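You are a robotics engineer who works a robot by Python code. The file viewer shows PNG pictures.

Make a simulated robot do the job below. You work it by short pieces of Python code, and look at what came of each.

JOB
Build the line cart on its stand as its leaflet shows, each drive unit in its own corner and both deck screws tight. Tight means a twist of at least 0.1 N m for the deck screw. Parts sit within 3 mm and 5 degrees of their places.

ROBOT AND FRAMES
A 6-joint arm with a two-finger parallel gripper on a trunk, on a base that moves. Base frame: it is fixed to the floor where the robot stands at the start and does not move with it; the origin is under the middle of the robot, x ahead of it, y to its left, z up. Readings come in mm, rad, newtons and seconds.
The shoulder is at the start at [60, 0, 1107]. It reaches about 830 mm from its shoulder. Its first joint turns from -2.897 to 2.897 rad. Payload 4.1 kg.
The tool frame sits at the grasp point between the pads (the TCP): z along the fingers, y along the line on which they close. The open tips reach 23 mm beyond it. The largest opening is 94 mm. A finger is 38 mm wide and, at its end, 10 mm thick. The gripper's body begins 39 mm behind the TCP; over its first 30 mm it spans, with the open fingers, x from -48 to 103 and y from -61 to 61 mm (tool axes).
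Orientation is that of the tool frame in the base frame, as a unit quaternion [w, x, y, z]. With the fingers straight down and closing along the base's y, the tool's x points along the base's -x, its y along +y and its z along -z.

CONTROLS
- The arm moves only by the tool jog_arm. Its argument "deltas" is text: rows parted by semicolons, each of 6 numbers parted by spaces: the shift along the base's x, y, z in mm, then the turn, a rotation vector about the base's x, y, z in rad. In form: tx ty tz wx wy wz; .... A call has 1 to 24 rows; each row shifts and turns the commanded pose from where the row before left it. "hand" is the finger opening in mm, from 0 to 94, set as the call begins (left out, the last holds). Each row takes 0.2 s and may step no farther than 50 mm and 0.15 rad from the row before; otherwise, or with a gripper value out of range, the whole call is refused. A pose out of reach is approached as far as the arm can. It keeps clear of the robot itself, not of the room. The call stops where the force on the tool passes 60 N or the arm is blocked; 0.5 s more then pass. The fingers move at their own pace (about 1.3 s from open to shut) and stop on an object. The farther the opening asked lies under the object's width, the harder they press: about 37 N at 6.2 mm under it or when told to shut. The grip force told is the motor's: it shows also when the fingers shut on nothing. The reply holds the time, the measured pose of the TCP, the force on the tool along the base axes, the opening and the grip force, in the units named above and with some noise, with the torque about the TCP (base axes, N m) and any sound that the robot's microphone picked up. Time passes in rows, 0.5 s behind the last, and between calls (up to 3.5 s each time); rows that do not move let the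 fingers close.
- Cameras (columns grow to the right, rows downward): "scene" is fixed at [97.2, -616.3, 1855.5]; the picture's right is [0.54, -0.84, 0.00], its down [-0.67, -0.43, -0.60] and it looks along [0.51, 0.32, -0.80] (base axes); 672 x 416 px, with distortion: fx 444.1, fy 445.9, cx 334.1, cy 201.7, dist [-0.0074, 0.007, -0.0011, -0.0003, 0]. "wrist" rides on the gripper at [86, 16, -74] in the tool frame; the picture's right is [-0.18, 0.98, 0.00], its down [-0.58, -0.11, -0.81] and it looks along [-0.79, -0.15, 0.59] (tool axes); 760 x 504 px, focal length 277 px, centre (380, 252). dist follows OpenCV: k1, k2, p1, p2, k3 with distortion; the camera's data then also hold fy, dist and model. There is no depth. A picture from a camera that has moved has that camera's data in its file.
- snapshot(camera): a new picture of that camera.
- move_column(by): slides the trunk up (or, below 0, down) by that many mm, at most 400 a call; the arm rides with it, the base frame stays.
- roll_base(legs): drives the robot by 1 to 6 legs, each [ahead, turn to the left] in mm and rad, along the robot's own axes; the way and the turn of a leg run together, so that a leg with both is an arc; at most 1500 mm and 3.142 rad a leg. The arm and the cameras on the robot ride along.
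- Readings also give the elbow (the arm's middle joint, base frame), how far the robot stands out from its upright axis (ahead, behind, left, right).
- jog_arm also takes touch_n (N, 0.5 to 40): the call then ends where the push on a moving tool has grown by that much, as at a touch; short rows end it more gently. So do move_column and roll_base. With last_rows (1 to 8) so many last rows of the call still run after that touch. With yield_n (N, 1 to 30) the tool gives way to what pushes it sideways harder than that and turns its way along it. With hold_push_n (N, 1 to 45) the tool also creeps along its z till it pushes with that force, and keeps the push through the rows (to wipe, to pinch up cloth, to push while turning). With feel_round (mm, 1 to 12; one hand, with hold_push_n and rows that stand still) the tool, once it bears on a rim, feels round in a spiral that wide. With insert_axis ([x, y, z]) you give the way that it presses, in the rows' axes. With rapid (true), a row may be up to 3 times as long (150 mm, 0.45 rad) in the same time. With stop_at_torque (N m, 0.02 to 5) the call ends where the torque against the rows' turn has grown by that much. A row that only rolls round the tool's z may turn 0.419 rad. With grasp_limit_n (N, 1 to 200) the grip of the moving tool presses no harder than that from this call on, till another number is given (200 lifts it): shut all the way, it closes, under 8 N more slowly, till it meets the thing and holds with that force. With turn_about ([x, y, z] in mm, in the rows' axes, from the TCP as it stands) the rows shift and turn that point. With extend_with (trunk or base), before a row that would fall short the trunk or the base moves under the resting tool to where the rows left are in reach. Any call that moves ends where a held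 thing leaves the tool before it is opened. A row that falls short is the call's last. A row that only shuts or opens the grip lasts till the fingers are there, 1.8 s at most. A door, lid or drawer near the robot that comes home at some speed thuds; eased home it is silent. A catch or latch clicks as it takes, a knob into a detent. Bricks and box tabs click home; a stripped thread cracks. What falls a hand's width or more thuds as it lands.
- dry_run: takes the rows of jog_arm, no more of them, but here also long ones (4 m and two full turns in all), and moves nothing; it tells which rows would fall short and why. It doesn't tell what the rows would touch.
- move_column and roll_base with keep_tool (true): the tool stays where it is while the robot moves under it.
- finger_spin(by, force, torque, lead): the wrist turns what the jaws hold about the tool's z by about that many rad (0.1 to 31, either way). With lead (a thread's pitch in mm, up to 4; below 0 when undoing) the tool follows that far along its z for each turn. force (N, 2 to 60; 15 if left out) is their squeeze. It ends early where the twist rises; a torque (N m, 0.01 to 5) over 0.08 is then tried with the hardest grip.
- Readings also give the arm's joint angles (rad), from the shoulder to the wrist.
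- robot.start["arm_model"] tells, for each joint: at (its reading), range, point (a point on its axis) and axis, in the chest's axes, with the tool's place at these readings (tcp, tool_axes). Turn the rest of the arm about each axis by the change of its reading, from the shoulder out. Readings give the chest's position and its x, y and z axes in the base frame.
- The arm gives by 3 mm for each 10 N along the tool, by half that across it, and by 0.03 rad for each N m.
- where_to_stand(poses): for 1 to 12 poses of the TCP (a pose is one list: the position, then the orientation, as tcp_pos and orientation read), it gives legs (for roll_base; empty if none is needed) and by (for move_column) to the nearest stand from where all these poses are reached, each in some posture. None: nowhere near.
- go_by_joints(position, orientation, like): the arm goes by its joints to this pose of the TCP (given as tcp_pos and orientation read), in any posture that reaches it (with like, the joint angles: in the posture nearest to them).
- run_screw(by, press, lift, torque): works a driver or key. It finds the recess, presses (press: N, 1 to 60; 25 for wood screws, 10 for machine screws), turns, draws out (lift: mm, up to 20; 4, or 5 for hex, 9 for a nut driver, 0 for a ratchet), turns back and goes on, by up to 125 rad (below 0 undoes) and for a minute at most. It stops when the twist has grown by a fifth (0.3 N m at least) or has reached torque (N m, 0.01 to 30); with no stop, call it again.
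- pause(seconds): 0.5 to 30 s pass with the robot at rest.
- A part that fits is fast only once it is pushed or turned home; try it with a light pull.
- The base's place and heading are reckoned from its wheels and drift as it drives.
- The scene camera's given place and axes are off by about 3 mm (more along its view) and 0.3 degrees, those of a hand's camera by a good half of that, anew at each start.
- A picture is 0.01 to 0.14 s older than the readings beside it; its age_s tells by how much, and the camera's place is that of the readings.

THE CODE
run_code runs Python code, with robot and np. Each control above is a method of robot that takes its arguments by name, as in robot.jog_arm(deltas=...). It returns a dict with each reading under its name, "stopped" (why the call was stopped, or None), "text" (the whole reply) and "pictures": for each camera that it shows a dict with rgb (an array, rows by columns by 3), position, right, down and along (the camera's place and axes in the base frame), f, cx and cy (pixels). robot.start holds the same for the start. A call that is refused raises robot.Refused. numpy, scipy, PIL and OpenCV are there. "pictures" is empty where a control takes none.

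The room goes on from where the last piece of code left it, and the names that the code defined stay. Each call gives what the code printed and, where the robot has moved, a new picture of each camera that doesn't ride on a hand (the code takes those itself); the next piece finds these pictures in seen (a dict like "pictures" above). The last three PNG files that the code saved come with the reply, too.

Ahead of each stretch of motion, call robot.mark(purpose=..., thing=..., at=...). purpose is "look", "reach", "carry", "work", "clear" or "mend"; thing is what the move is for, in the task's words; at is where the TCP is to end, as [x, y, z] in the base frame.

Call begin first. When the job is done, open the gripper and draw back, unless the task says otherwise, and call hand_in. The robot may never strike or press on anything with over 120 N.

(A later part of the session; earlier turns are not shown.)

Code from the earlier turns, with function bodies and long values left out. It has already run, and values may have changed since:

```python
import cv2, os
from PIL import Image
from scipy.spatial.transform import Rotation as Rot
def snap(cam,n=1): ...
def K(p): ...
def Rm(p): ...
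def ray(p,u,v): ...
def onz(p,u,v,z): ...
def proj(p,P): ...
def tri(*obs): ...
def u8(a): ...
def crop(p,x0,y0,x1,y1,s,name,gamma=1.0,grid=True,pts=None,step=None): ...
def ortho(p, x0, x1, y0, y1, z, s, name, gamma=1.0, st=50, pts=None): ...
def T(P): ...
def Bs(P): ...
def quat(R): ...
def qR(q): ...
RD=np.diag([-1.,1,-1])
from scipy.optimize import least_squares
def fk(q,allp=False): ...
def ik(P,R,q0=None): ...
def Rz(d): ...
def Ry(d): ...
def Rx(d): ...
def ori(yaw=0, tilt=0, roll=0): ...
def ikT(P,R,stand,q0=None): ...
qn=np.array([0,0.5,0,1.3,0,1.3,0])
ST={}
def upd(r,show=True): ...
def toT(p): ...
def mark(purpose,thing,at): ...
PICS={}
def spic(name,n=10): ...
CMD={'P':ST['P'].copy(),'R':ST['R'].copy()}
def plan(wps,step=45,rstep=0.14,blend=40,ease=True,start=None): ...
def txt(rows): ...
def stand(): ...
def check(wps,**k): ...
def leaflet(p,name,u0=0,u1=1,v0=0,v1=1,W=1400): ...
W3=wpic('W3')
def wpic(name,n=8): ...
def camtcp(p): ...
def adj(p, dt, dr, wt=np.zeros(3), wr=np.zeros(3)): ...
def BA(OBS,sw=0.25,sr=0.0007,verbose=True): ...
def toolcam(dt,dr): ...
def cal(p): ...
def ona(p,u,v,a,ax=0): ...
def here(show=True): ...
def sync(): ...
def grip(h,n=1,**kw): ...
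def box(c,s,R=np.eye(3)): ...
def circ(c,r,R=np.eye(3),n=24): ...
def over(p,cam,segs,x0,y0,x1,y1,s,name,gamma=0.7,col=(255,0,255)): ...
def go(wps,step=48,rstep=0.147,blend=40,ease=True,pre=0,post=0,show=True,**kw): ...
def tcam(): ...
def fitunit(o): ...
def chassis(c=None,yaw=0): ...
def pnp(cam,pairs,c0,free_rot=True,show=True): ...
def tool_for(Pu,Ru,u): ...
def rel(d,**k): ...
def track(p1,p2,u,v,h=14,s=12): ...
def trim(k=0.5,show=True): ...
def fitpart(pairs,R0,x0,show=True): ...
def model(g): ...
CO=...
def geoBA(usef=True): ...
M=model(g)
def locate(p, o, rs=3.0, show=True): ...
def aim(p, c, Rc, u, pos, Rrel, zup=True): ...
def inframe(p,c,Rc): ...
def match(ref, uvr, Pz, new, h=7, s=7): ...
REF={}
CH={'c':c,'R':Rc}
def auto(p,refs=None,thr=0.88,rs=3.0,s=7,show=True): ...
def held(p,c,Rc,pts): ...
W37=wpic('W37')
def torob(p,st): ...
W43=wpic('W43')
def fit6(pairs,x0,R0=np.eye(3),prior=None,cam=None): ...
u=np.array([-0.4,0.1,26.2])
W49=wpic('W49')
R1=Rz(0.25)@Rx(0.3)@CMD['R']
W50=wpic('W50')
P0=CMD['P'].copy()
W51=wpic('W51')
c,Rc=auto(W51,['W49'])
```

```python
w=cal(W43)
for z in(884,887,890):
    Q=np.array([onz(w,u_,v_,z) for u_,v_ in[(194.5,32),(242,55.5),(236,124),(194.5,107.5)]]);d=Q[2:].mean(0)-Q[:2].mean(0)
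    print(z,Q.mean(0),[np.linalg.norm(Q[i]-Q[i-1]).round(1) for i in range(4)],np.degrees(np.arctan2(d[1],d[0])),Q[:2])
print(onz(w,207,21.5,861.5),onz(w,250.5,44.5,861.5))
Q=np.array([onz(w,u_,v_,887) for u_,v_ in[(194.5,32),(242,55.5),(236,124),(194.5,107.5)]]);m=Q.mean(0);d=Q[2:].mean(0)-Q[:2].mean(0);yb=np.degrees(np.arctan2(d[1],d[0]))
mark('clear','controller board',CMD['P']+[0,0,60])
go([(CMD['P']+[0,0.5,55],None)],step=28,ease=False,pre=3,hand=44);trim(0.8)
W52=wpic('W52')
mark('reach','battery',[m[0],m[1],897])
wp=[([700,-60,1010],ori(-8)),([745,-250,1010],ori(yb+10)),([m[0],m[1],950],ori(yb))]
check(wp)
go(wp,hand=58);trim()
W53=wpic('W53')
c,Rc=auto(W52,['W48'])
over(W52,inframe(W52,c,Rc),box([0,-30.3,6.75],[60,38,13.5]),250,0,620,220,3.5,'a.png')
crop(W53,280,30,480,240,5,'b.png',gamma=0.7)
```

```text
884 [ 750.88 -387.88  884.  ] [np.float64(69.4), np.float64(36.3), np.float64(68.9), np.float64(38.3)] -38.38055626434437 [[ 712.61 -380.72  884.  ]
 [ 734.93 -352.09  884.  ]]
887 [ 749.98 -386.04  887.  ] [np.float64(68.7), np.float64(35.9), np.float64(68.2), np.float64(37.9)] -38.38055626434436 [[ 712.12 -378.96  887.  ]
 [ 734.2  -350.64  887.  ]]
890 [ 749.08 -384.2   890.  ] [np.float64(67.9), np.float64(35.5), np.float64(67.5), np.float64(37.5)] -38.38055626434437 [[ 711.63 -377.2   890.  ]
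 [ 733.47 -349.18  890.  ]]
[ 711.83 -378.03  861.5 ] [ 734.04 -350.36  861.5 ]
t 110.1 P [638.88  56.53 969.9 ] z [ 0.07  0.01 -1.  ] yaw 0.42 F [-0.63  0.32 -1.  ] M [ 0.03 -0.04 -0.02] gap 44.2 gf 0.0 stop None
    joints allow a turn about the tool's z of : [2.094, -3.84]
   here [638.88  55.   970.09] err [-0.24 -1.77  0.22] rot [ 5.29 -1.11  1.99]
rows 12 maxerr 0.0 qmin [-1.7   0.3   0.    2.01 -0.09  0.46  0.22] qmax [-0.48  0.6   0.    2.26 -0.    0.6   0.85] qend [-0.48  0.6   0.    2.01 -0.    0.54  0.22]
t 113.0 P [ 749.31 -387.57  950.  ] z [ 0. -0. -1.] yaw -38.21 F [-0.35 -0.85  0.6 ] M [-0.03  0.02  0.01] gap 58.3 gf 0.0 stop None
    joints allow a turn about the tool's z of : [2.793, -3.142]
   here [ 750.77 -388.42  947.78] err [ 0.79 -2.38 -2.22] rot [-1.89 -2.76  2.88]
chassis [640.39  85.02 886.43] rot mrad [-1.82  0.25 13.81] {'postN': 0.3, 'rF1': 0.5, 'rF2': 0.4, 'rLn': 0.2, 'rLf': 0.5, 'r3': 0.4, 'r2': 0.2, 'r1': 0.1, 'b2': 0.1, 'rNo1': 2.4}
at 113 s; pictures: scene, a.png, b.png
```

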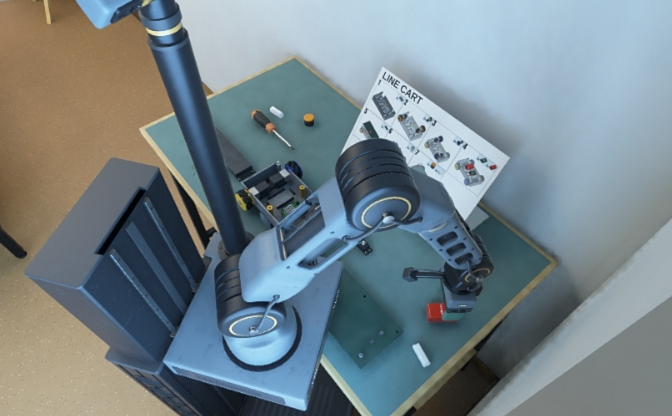

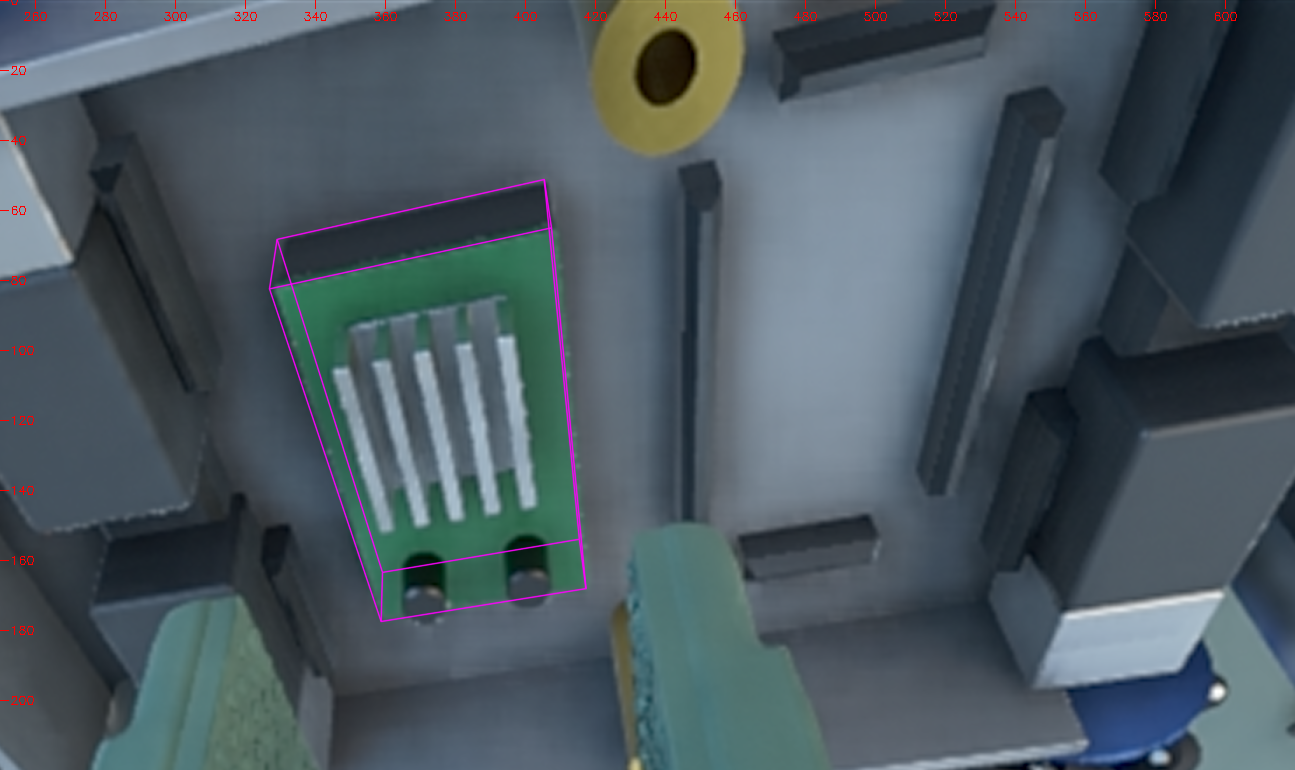

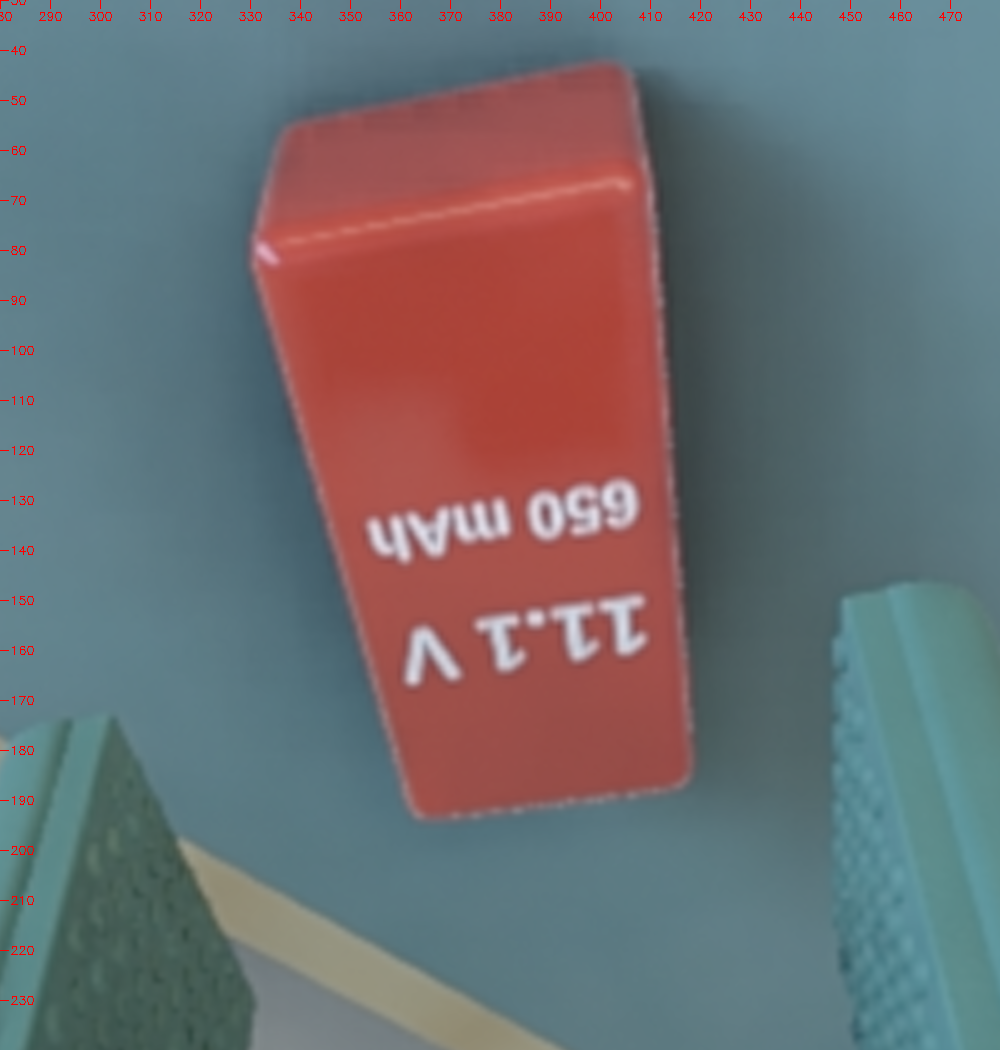

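```python
def contour(val,roi,thr,k=4,stepn=6):
    x0,y0,x1,y1=roi
    a=cv2.warpAffine(val.astype(np.float32),np.array([[k,0,-x0*k],[0,k,-y0*k]],float),((x1-x0)*k,(y1-y0)*k),flags=cv2.INTER_CUBIC)
    cs,_=cv2.findContours((a>thr).astype(np.uint8),cv2.RETR_EXTERNAL,cv2.CHAIN_APPROX_NONE)
    cc=max(cs,key=cv2.contourArea)[:,0,:].astype(float)
    return cc[::stepn]/k+[x0,y0]
def rays(cam,uv):
    D=np.c_[(uv[:,0]-380)/277.2,(uv[:,1]-252)/277.2,np.ones(len(uv))]@Rm(cam);return D/np.linalg.norm(D,axis=1)[:,None]
def silh(cam,uv,ctr,R,size,rad):
    D=rays(cam,uv)@R;o=(cam['position']-ctr)@R;hs=np.array(size)/2-rad
    def sd(t):
        q=np.abs(o+D*t[:,None])-hs;return np.linalg.norm(np.maximum(q,0),axis=1)+np.minimum(q.max(1),0)-rad
    lo=np.zeros(len(uv));hi=np.full(len(uv),600.)
    for i in range(50):
        m1=lo+(hi-lo)/3;m2=hi-(hi-lo)/3;b=sd(m1)<sd(m2);hi=np.where(b,m2,hi);lo=np.where(b,lo,m1)
    return sd(lo)
v=W53['rgb'][...,0]-W53['rgb'][...,1];print(v[100,370],v[100,320])
uv=contour(v,(300,20,450,220),(v[100,370]*0.8+v[100,320])/2)
w=cal(W53)
s=least_squares(lambda x:np.r_[silh(w,uv,np.array([x[0],x[1],x[2]+x[4]/2]),Rz(x[3]),[x[6],36,x[4]],x[5])],[750,-386,861,-38,26,2,70],loss='soft_l1',f_scale=0.3);print(s.x,s.fun.std())
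xb=s.x;P,R=camtcp(W53)
```

```text
105.75 -26.875
[ 749.17 -386.31  860.89  -39.04   28.17    3.7    69.41] 0.10829378887461794
at 113 s; pictures: none, as the robot has not moved
```

```python
G=CMD['P']+(np.array([xb[0],xb[1],897])-P)
go([(G+[0,0,22],ori(xb[3])),(G,None)],step=22,blend=8);trim()
W54=wpic('W54')
grip(0);here()
W55=wpic('W55')
v=W54['rgb'][...,0]-W54['rgb'][...,1];print(v[190,370],v[130,300])
uv=contour(v,(300,90,450,290),(v[190,370]*0.8+v[130,300])/2)
tc=tcam()
s=least_squares(lambda x:np.r_[silh(tc,uv,x[:3],Rz(x[3]),[69.5,36,28.1],3.7)],[0,0,22,0],loss='soft_l1',f_scale=0.3);print(s.x,s.fun.std());ubat=s.x
s=least_squares(lambda x:np.r_[silh(tc,uv,x[:3],Rz(x[3]),[x[4],36,x[5]],x[6])],[0,0,22,0,69.5,28,3.7],loss='soft_l1',f_scale=0.3);print(s.x,s.fun.std())
print(track(W54,W55,385,225,h=12))
o1=crop(W54,290,100,460,280,4.5,'a.png',gamma=0.7);o2=crop(W55,290,100,460,280,4.5,'a.png',gamma=0.7)
Image.fromarray(np.hstack([o1,o2])).save('a.png')
```

```text
t 114.2 P [ 747.02 -384.11  897.7 ] z [ 0. -0. -1.] yaw -39.34 F [0.1  0.03 0.7 ] M [ 0.03 -0.01 -0.02] gap 58.3 gf 0.1 stop None
    joints allow a turn about the tool's z of : [2.793, -3.142]
   here [ 748.21 -384.4   897.5 ] err [-0.27  0.55 -1.06] rot [-0.89 -0.69 -3.6 ]
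t 115.4 P [ 746.99 -384.33  897.8 ] z [ 0. -0. -1.] yaw -39.34 F [-0.35  0.1   0.  ] M [0.02 0.02 0.  ] gap 35.0 gf 37.4 stop None
    mean force : [0.1, 0.06, 0.23]
    joints allow a turn about the tool's z of : [2.793, -3.142]
   here [ 748.2  -384.64  897.54] err [ 0.09 -0.03 -0.52] rot [-0.98 -0.65 -2.22]
86.625 -27.625
[-1.38 -1.77 23.32  0.15] 0.34951141028142
[-1.96 -1.84 23.64  0.27 70.71 26.99  3.49] 0.3353110680487078
(array([ 3.25, -0.75]), 0.955)
at 115 s; pictures: scene, a.png
```

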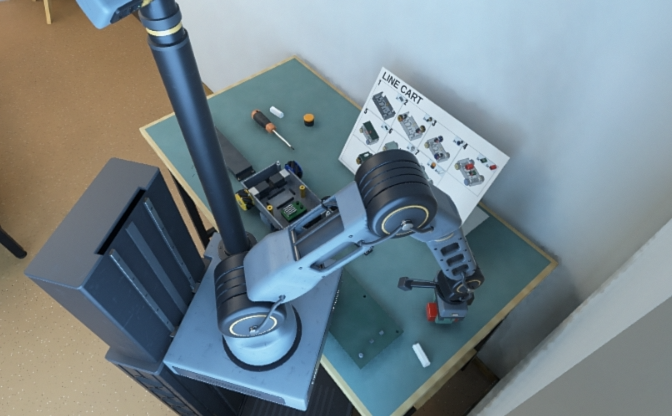

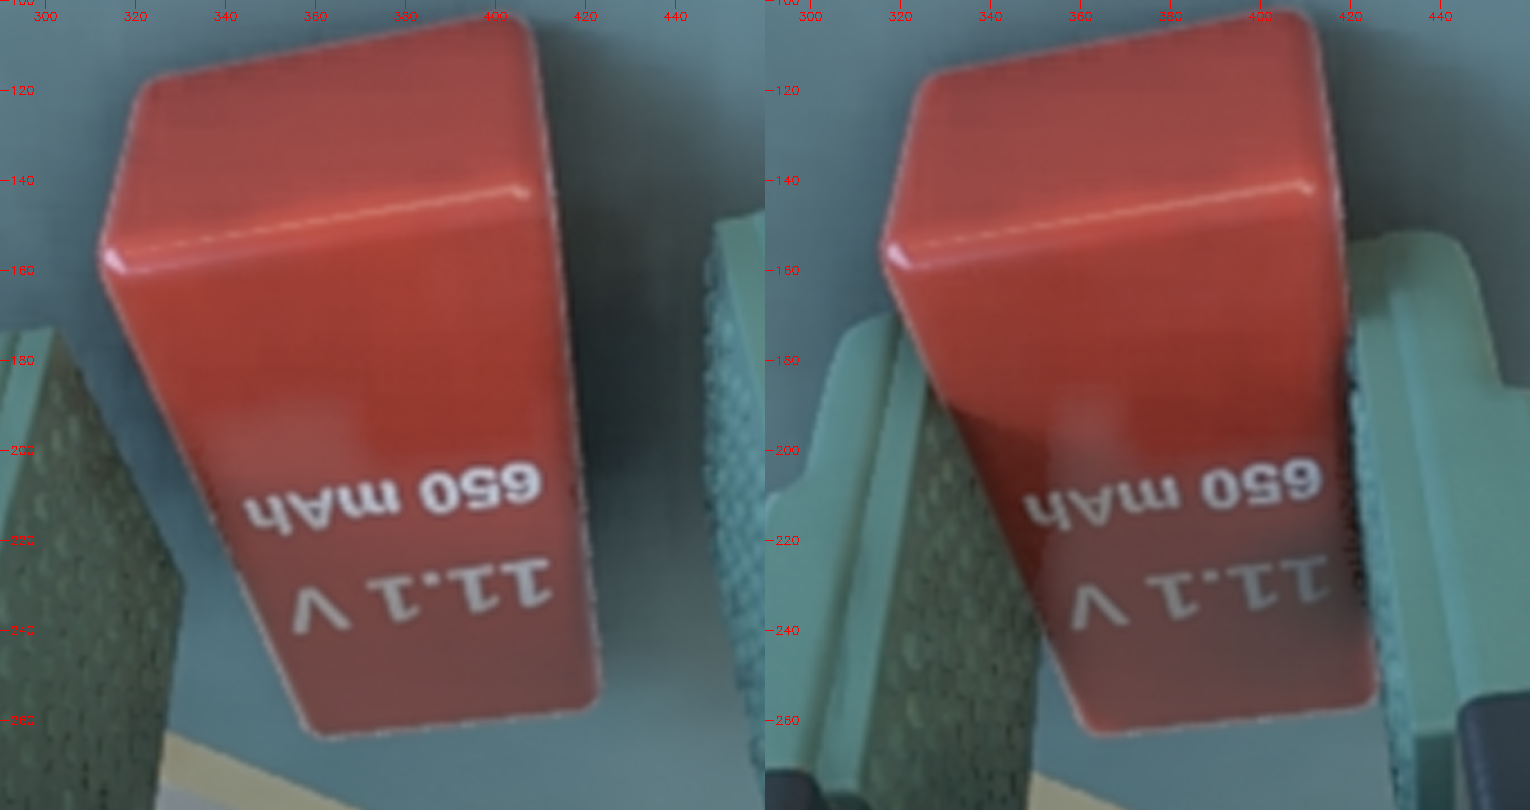

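```python
u=np.array([-0.8,-0.2,36.8]);CH['c']=np.array([640.3,85.2,886.6]);CH['R']=Rz(0.72)
T0=CH['c']+CH['R']@np.array([0,29.9,0])-ori(0.72)@u;print(T0)
mark('carry','battery',T0)
wp=[(CMD['P']+[0,5,55],None),([750,-250,1000],ori(-28)),([700,-30,1010],ori(-5)),([T0[0]+4,T0[1]-10,1000],ori(0.72)),([T0[0],T0[1],968],None)]
check(wp)
go(wp,blend=40,post=1);trim()
W56=wpic('W56')
c,Rc=auto(W56,['W48','W21','W29'],thr=0.85);held(W56,c,Rc,dict(ctr=u))
over(W56,inframe(W56,c,Rc),chassis(np.zeros(3)),100,0,640,300,3,'a.png')
print(track(W55,W56,385,225,h=12))
```

```text
[639.12 115.29 923.4 ]
rows 15 maxerr 0.0 qmin [-1.83  0.32  0.    2.   -0.    0.47  0.24] qmax [-0.49  0.67  0.    2.23 -0.    0.65  0.88] qend [-1.83  0.55  0.    2.   -0.    0.59  0.88]
t 118.7 P [641.7 108.6 985.9] z [-0.  0. -1.] yaw 0.32 F [ 0.57  0.19 -1.8 ] M [-0.07  0.02  0.01] gap 35.0 gf 36.9 stop None
    out of reach, approached as far as the arm can : row 14 (row 14: the arm would meet the robot's body; short by 17.0 mm and 0.0 rad)
    joints allow a turn about the tool's z of : [2.094, 0.0]
   here [642.19 108.92 985.96] err [ 3.06 -6.37 17.96] rot [ 3.04  3.34 -5.26]
chassis [640.31  86.57 887.45] rot mrad [-1.96  1.83 16.77] {'postN': 0.0, 'rLn': 0.5, 'rLf': 4.6, 'r3': 6.2, 'r2': 0.4, 'r1': 1.8, 'b2': 7.3, 'e2': 1.0, 'e3': 0.2, 'i2': 7.8}
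   ctr [ 2.81 22.1  61.76]
(array([0., 0.]), 0.966)
at 119 s; pictures: scene, a.png
```

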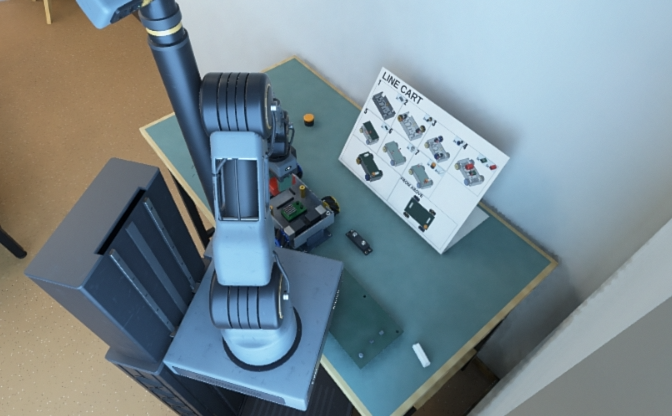

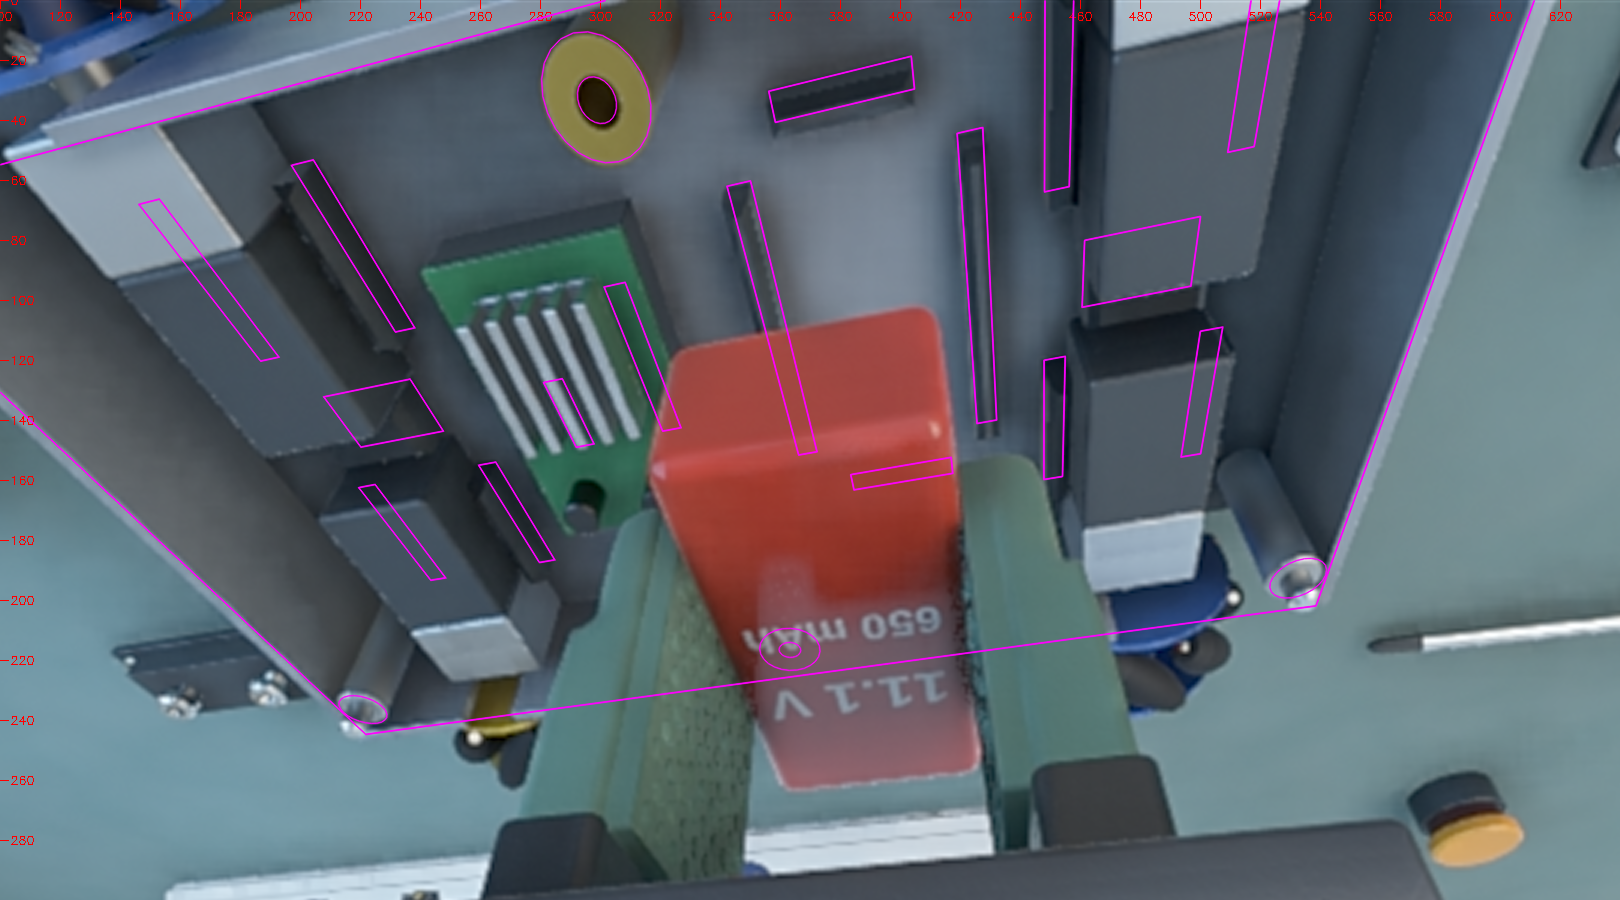

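```python
sync();st=stand();e=Rz(st[2])[:2,0]
def RH(pitch=0,yaw=0,side=1):
    # fingers along +a, closing vertically; pitch>0: fingers point down; side=+1: camera toward +b
    R=np.array([[0,side,0],[0,0,side],[1,0,0]],float).T
    return Rz(yaw)@Ry(pitch)@R
print(np.linalg.det(RH()),np.linalg.det(RH(side=-1)))
for s_ in(450,490):
    s2=[st[0]-s_*e[0],st[1]-s_*e[1],st[2],st[3]];print(s2)
    for n,P,R in[('batt',[639,115,923],ori(0)),('pick+',[503,-245,880],RH(12)),('pre+',[440,-245,895],RH(12)),('place+',[568,85,945],RH(0)),('out+',[530,85,945],RH(5)),('pick-',[503,-245,880],RH(12,side=-1)),('place-',[568,85,945],RH(0,side=-1))]:
        q,er=ikT(P,R,s2,[0,0.8,0,1.8,0,-1.0,0] if n!='batt' else qn);Rr=Rz(s2[2]);pts=fk(q,True)[2]
        print('  ',n,q,round(er,1),'wrist(robot)',pts[5].round(),'elbow',pts[3].round())
mark('carry','battery',T0)
upd(robot.roll_base(legs=[[-490,0]],keep_tool=True));print(stand(),ST['r']['joint angles'])
sync();W57=wpic('W57')
over(W57,cal(W57),chassis(CH['c'],0.72),100,0,640,300,3,'a.png')
```

```text
1.0 1.0
[np.float64(79.96076723988404), np.float64(204.47760876577507), np.float64(-53.69408097561942), np.float64(1158.9)]
   batt [-0.86  0.91  0.    1.48 -0.    0.75 -0.08] 0.0 wrist(robot) [403. 398. -59.] elbow [236. 204. 163.]
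   pick+ [ 0.14  1.25  0.    1.55 -1.17 -1.21  1.89] 0.0 wrist(robot) [ 510.  -65. -242.] elbow [365. -44.  63.]
   pre+ [ 0.27  1.17  0.    1.69 -1.28 -1.27  1.84] 0.0 wrist(robot) [ 473. -116. -227.] elbow [351. -81.  87.]
   place+ [-0.68  1.05  0.    2.21 -0.25 -1.69  1.54] 0.0 wrist(robot) [ 280.  180. -214.] elbow [283. 182. 125.]
   out+ [-0.65  1.    0.    2.35 -0.29 -1.68  1.51] 0.0 wrist(robot) [ 258.  150. -198.] elbow [285. 170. 139.]
   pick- [ 0.14  1.25  0.    1.55 -1.17 -1.21 -1.25] 0.0 wrist(robot) [ 510.  -65. -242.] elbow [365. -44.  63.]
   place- [-0.68  1.05  0.    2.21 -0.25 -1.69 -1.6 ] 0.0 wrist(robot) [ 280.  180. -214.] elbow [283. 182. 125.]
[np.float64(56.276909910241784), np.float64(236.7122935321746), np.float64(-53.69408097561942), np.float64(1158.9)]
   batt [-0.8   0.98  0.    1.33  0.    0.83 -0.13] 0.0 wrist(robot) [443. 398. -59.] elbow [254. 202. 143.]
   pick+ [ 0.13  1.32  0.    1.36 -1.2  -1.16  2.01] 0.0 wrist(robot) [ 550.  -65. -242.] elbow [369. -41.  43.]
   pre+ [ 0.25  1.23  0.    1.53 -1.29 -1.23  1.95] 0.0 wrist(robot) [ 513. -116. -227.] elbow [357. -76.  71.]
   place+ [-0.6   1.05  0.    2.12 -0.33 -1.59  1.56] 0.0 wrist(robot) [ 320.  180. -214.] elbow [298. 164. 124.]
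   out+ [-0.56  0.99  0.    2.26 -0.37 -1.58  1.53] 0.0 wrist(robot) [ 298.  150. -198.] elbow [298. 150. 140.]
   pick- [ 0.13  1.32  0.    1.36 -1.2  -1.16 -1.13] 0.0 wrist(robot) [ 550.  -65. -242.] elbow [369. -41.  43.]
   place- [-0.6   1.05  0.    2.12 -0.33 -1.59 -1.58] 0.0 wrist(robot) [ 320.  180. -214.] elbow [298. 164. 124.]
t 129.1 P [640.87 112.43 986.8 ] z [ 0.  0. -1.] yaw 1.35 F [-0.25  0.13 -0.8 ] M [0.04 0.01 0.01] gap 35.0 gf 37.6 stop None
[np.float64(54.2069535394218), np.float64(236.24008167111475), np.float64(-53.21756152605754), np.float64(1157.4)] [-0.792, 0.864, 0.0, 1.34, 0.0, 0.935, -0.159]
at 129 s; pictures: scene, a.png
```

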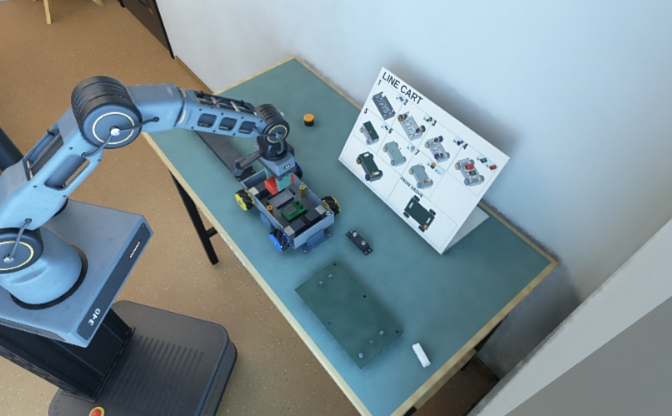

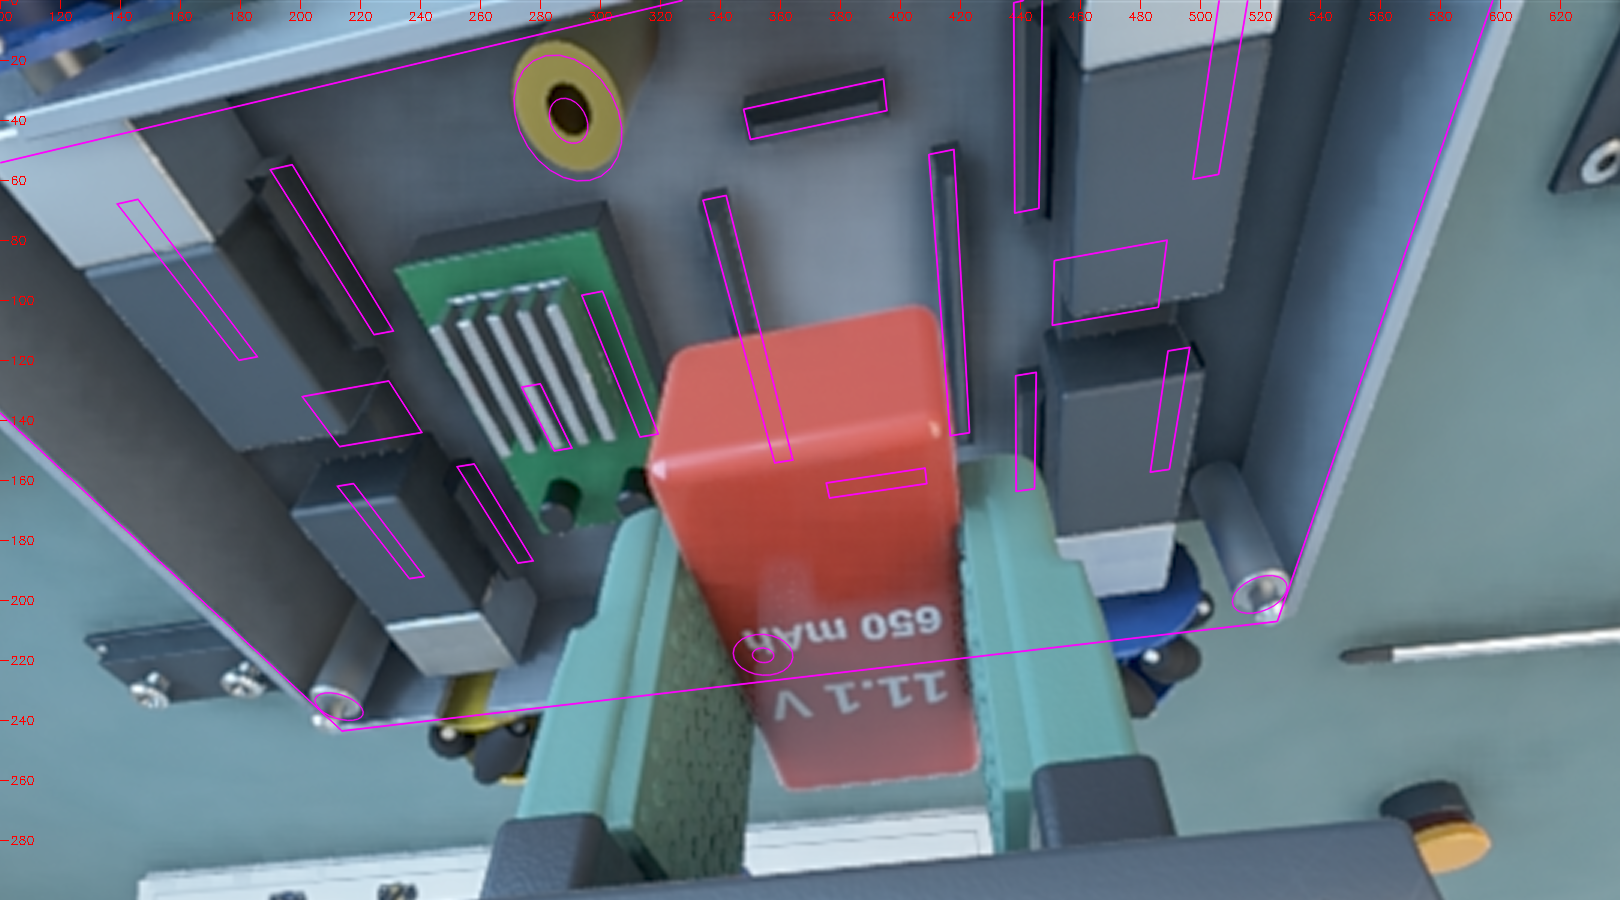

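```python
M['j1']=[-27.7,7.0,0];M['j2']=[-27.7,11.4,0];M['rLn2']=[-27.7,52.9,0]
CO['W57']=dict(postN=(289.5,36.3),rNo1=(347.7,33.3),rNo2=(395,22.8),j1=(333,64),j2=(342.3,62.3),rLn=(410,49.5),rLn2=(419.3,47.6),r2=(438.3,123.5),pinL=(519.8,197),pinR=(212.5,234),b2=(196.7,52.3),e2=(257.7,153))
c,Rc=locate(W57,CO['W57']);held(W57,c,Rc,dict(ctr=u));REF['W57']=inframe(W57,c,Rc);CH['c'],CH['R']=c,Rc
go([aim(W57,c,Rc,u,q,ori(0)) for q in([0,29.9,45],[0,29.9,15])],step=20,blend=4,post=1);trim()
W58=wpic('W58')
c,Rc=auto(W58,['W57'],thr=0.85);held(W58,c,Rc,dict(ctr=u))
over(W58,inframe(W58,c,Rc),chassis(np.zeros(3)),100,30,640,330,3,'a.png')
```

```text
chassis [639.02  85.57 886.41] rot mrad [ 0.22 -0.18 10.22] res [-0.1  0.3  0.2 -0.  -0.4  0.4  1.4  0.3 -0.1  0.5  0.  -0.2 -0.8 -0.1  0.6 -0.1  0.6 -0.4 -0.7 -0.1  0.1 -0.3 -0.2 -0.3]
   ctr [ 1.91 27.73 62.57]
t 130.2 P [637.15 116.37 937.9 ] z [ 0.  0. -1.] yaw 0.9 F [-0.1  -0.66 -0.5 ] M [-0.01  0.01  0.01] gap 35.0 gf 37.0 stop None
    joints allow a turn about the tool's z of : [3.142, -2.793]
   here [636.79 116.26 938.29] err [-1.12  0.61  0.08] rot [-0.56 -2.24  5.46]
chassis [638.13  85.24 886.37] rot mrad [ 0.16 -0.95 12.27] {'postN': 0.1, 'rNo1': 0.5, 'rNo2': 8.6, 'j1': 1.7, 'j2': 0.8, 'rLn': 0.4, 'rLn2': 0.8, 'b2': 0.5}
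   ctr [-0.06 30.82 15.12]
at 130 s; pictures: scene, a.png
```

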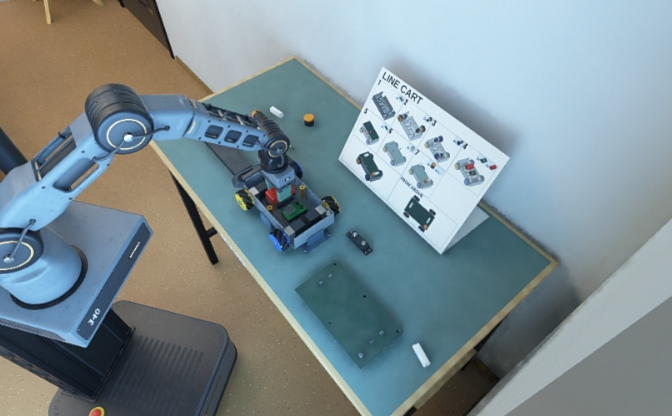

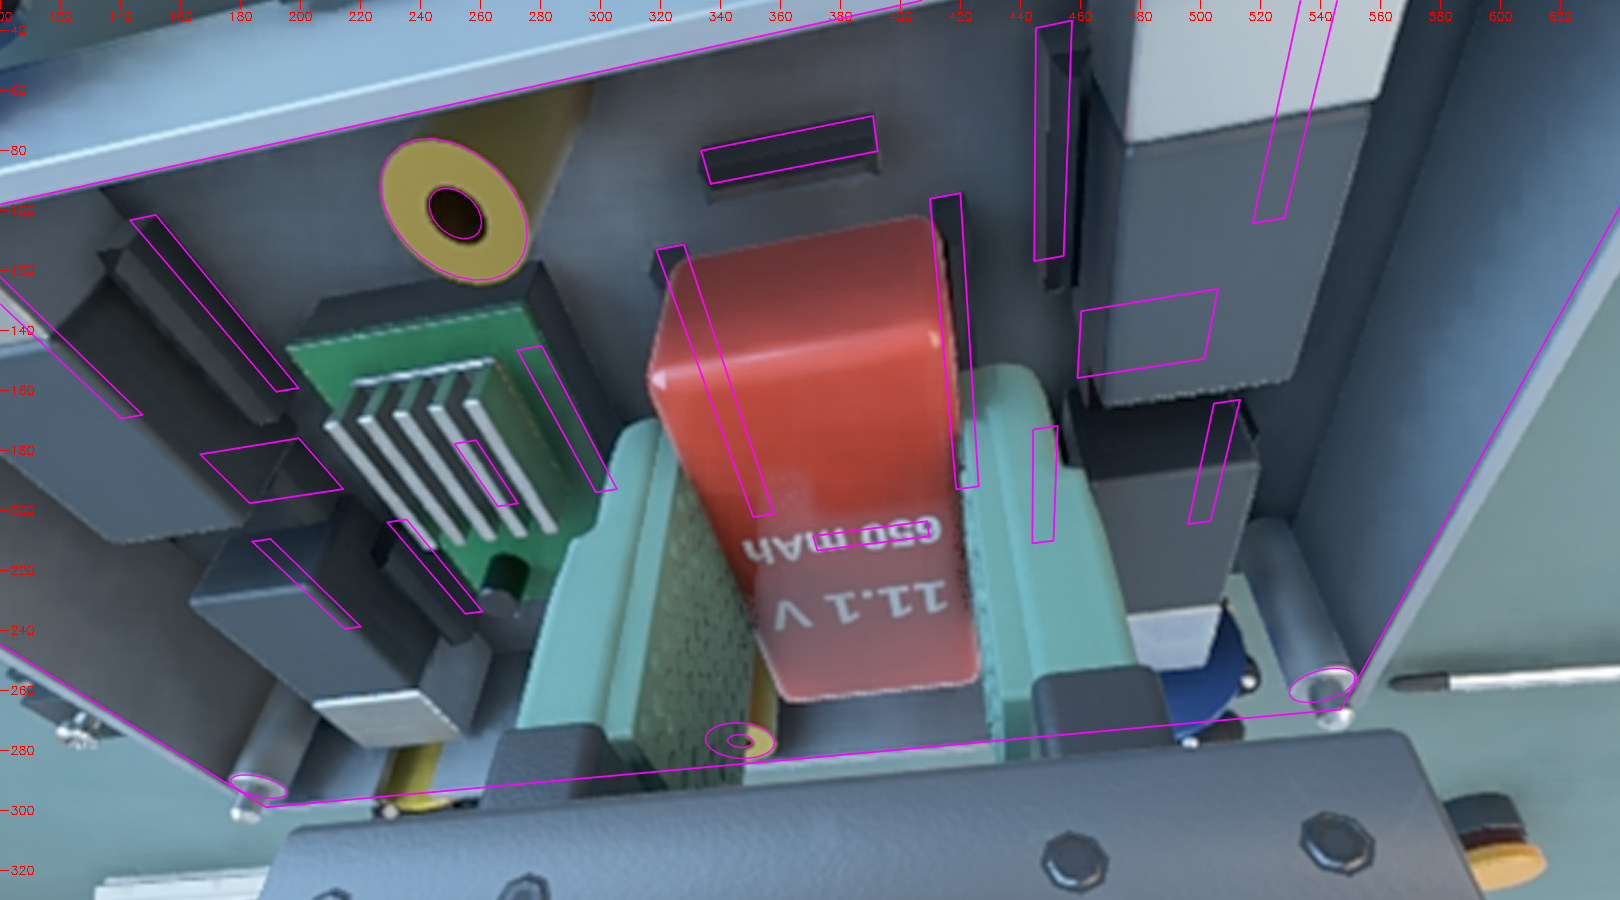

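```python
r=go([aim(W58,c,Rc,u,q,ori(-0.1)) for q in([0,29.9,11],[0,29.9,-5])],step=4,ease=False,blend=1,touch_n=9);here()
W59=wpic('W59')
c,Rc=auto(W59,['W57'],thr=0.8);held(W59,c,Rc,dict(ctr=u))
over(W59,inframe(W59,c,Rc),chassis(np.zeros(3)),100,30,640,330,3,'a.png')
print(track(W58,W59,385,225,h=12),track(W58,W59,322,156,h=8))
```

```text
t 132.3 P [637.24 115.77 923.6 ] z [ 0. -0. -1.] yaw 0.9 F [-1.39 -0.25  0.2 ] M [-0.01 -0.01  0.  ] gap 35.0 gf 36.8 stop stopped in row 6: the force on the tool changed by as much as was asked; the commanded pose now lies on the row's line, as far along as the tool got
    joints allow a turn about the tool's z of : [3.142, -2.793]
    stopped in row 6 : the force on the tool changed by as much as was asked; the commanded pose now lies on the row's line, as far along as the tool got
   here [638.   115.66 923.04] err [0. 0. 0.] rot [ 0. -0.  0.]
chassis [639.56  85.8  886.42] rot mrad [ 1.42 -0.31 16.41] {'postN': 0.1, 'rNo1': 0.7, 'rNo2': 0.5, 'j1': 10.2, 'rLn': 0.2, 'rLn2': 0.8, 'b2': 0.3}
   ctr [-0.17 29.67 -0.22]
(array([0., 0.]), 0.994) (array([0.  , 0.75]), 0.908)
at 132 s; pictures: scene, a.png
```

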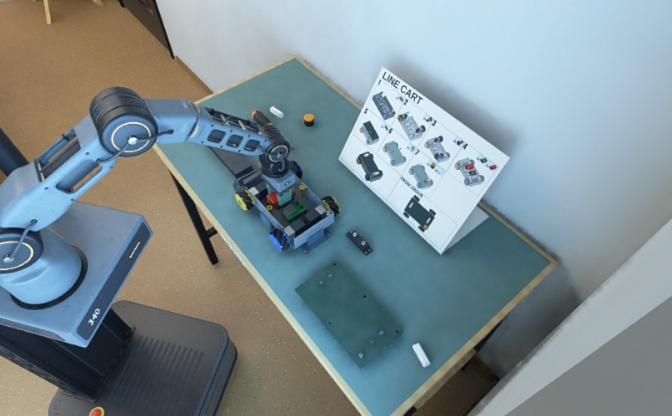

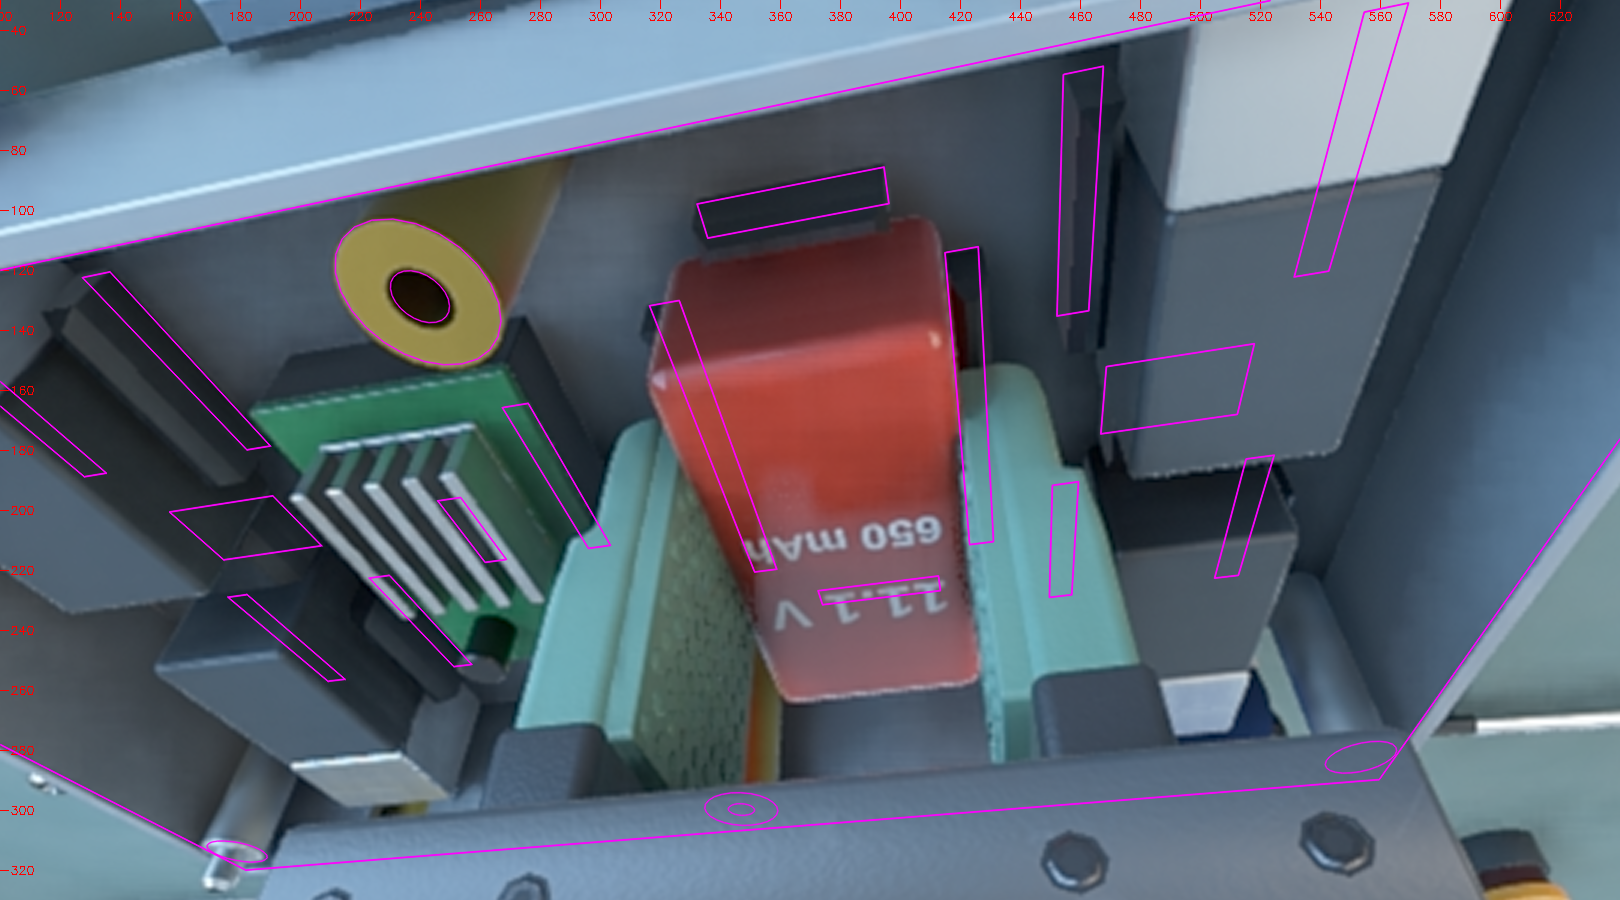

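```python
mark('clear','battery',CMD['P']+[0,0,55])
go([(CMD['P']+[0,0,55],None)],step=28,ease=False,pre=3,hand=43);trim(0.8)
W60=wpic('W60')
mark('reach','deck',[502,-245,880])
wp=[([600,-60,1010],ori(-8)),([555,-225,1010],ori(-15,8))]
check(wp)
go(wp);trim()
W61=wpic('W61')
c,Rc=auto(W60,['W57'])
over(W60,inframe(W60,c,Rc),box([0,29.9,14],[69.5,36,28]),100,0,640,300,2.5,'a.png')
crop(W61,60,0,700,300,2.5,'b.png',gamma=0.7)
tc=tcam();print([ona(tc,u_,v_,18.3)-[0,47,0] for u_,v_ in[(497,141.5),(516,138.5),(526,144),(544,172),(555,174),(594,239),(608,239),(623,273),(637,322)]])
print('rail',[ona(tc,u_,v_,-39,2) for u_,v_ in[(570,273),(195,306)]])
ims=[crop(W37,690,210,735,255,12,'c.png'),crop(W58,520,240,565,285,12,'c.png'),crop(W3,265,175,310,220,12,'c.png')]
Image.fromarray(np.hstack(ims)).save('c.png')
```

```text
t 134.0 P [638.  115.7 975.1] z [ 0. -0. -1.] yaw 0.43 F [-0.66  0.1   0.3 ] M [ 0.    0.02 -0.02] gap 43.3 gf 0.0 stop None
    joints allow a turn about the tool's z of : [3.142, -2.793]
   here [637.61 116.16 976.38] err [-0.38  0.51 -1.66] rot [-1.82 -1.23 -8.41]
rows 10 maxerr 0.0 qmin [-0.76  0.85  0.    1.03 -0.    0.92 -0.52] qmax [-0.18  0.99  0.    1.36  0.08  1.02 -0.16] qend [-0.18  0.99  0.    1.03  0.08  1.   -0.52]
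t 136.3 P [ 553.61 -226.52 1011.9 ] z [ 0.13 -0.03 -0.99] yaw -15.04 F [ 0.31 -0.32  0.5 ] M [-0.02  0.02  0.03] gap 43.3 gf 0.0 stop None
    joints allow a turn about the tool's z of : [3.491, -2.443]
   here [ 554.07 -228.16 1011.19] err [-0.93 -3.16  1.19] rot [ 4.15  5.65 -1.75]
chassis [638.73  85.2  886.12] rot mrad [-1.57 -1.04 12.41] {'postN': 0.3, 'rNo1': 0.5, 'rNo2': 0.3, 'r2': 0.2, 'b2': 0.4, 'e2': 1.8}
[array([18.3 ,  1.  , 22.45]), array([18.3 ,  7.82, 22.44]), array([18.3 , 10.12, 18.2 ]), array([18.3 , 10.96,  1.92]), array([18.3 , 13.76,  0.24]), array([ 18.3 ,  14.03, -26.93]), array([ 18.3 ,  17.22, -27.4 ]), array([ 18.3 ,  15.94, -37.82]), array([ 18.3 ,  12.99, -50.06])]
rail [array([ 22.79,  49.11, -39.  ]), array([ 22.97, -50.33, -39.  ])]
at 136 s; pictures: scene, a.png, b.png, c.png
```

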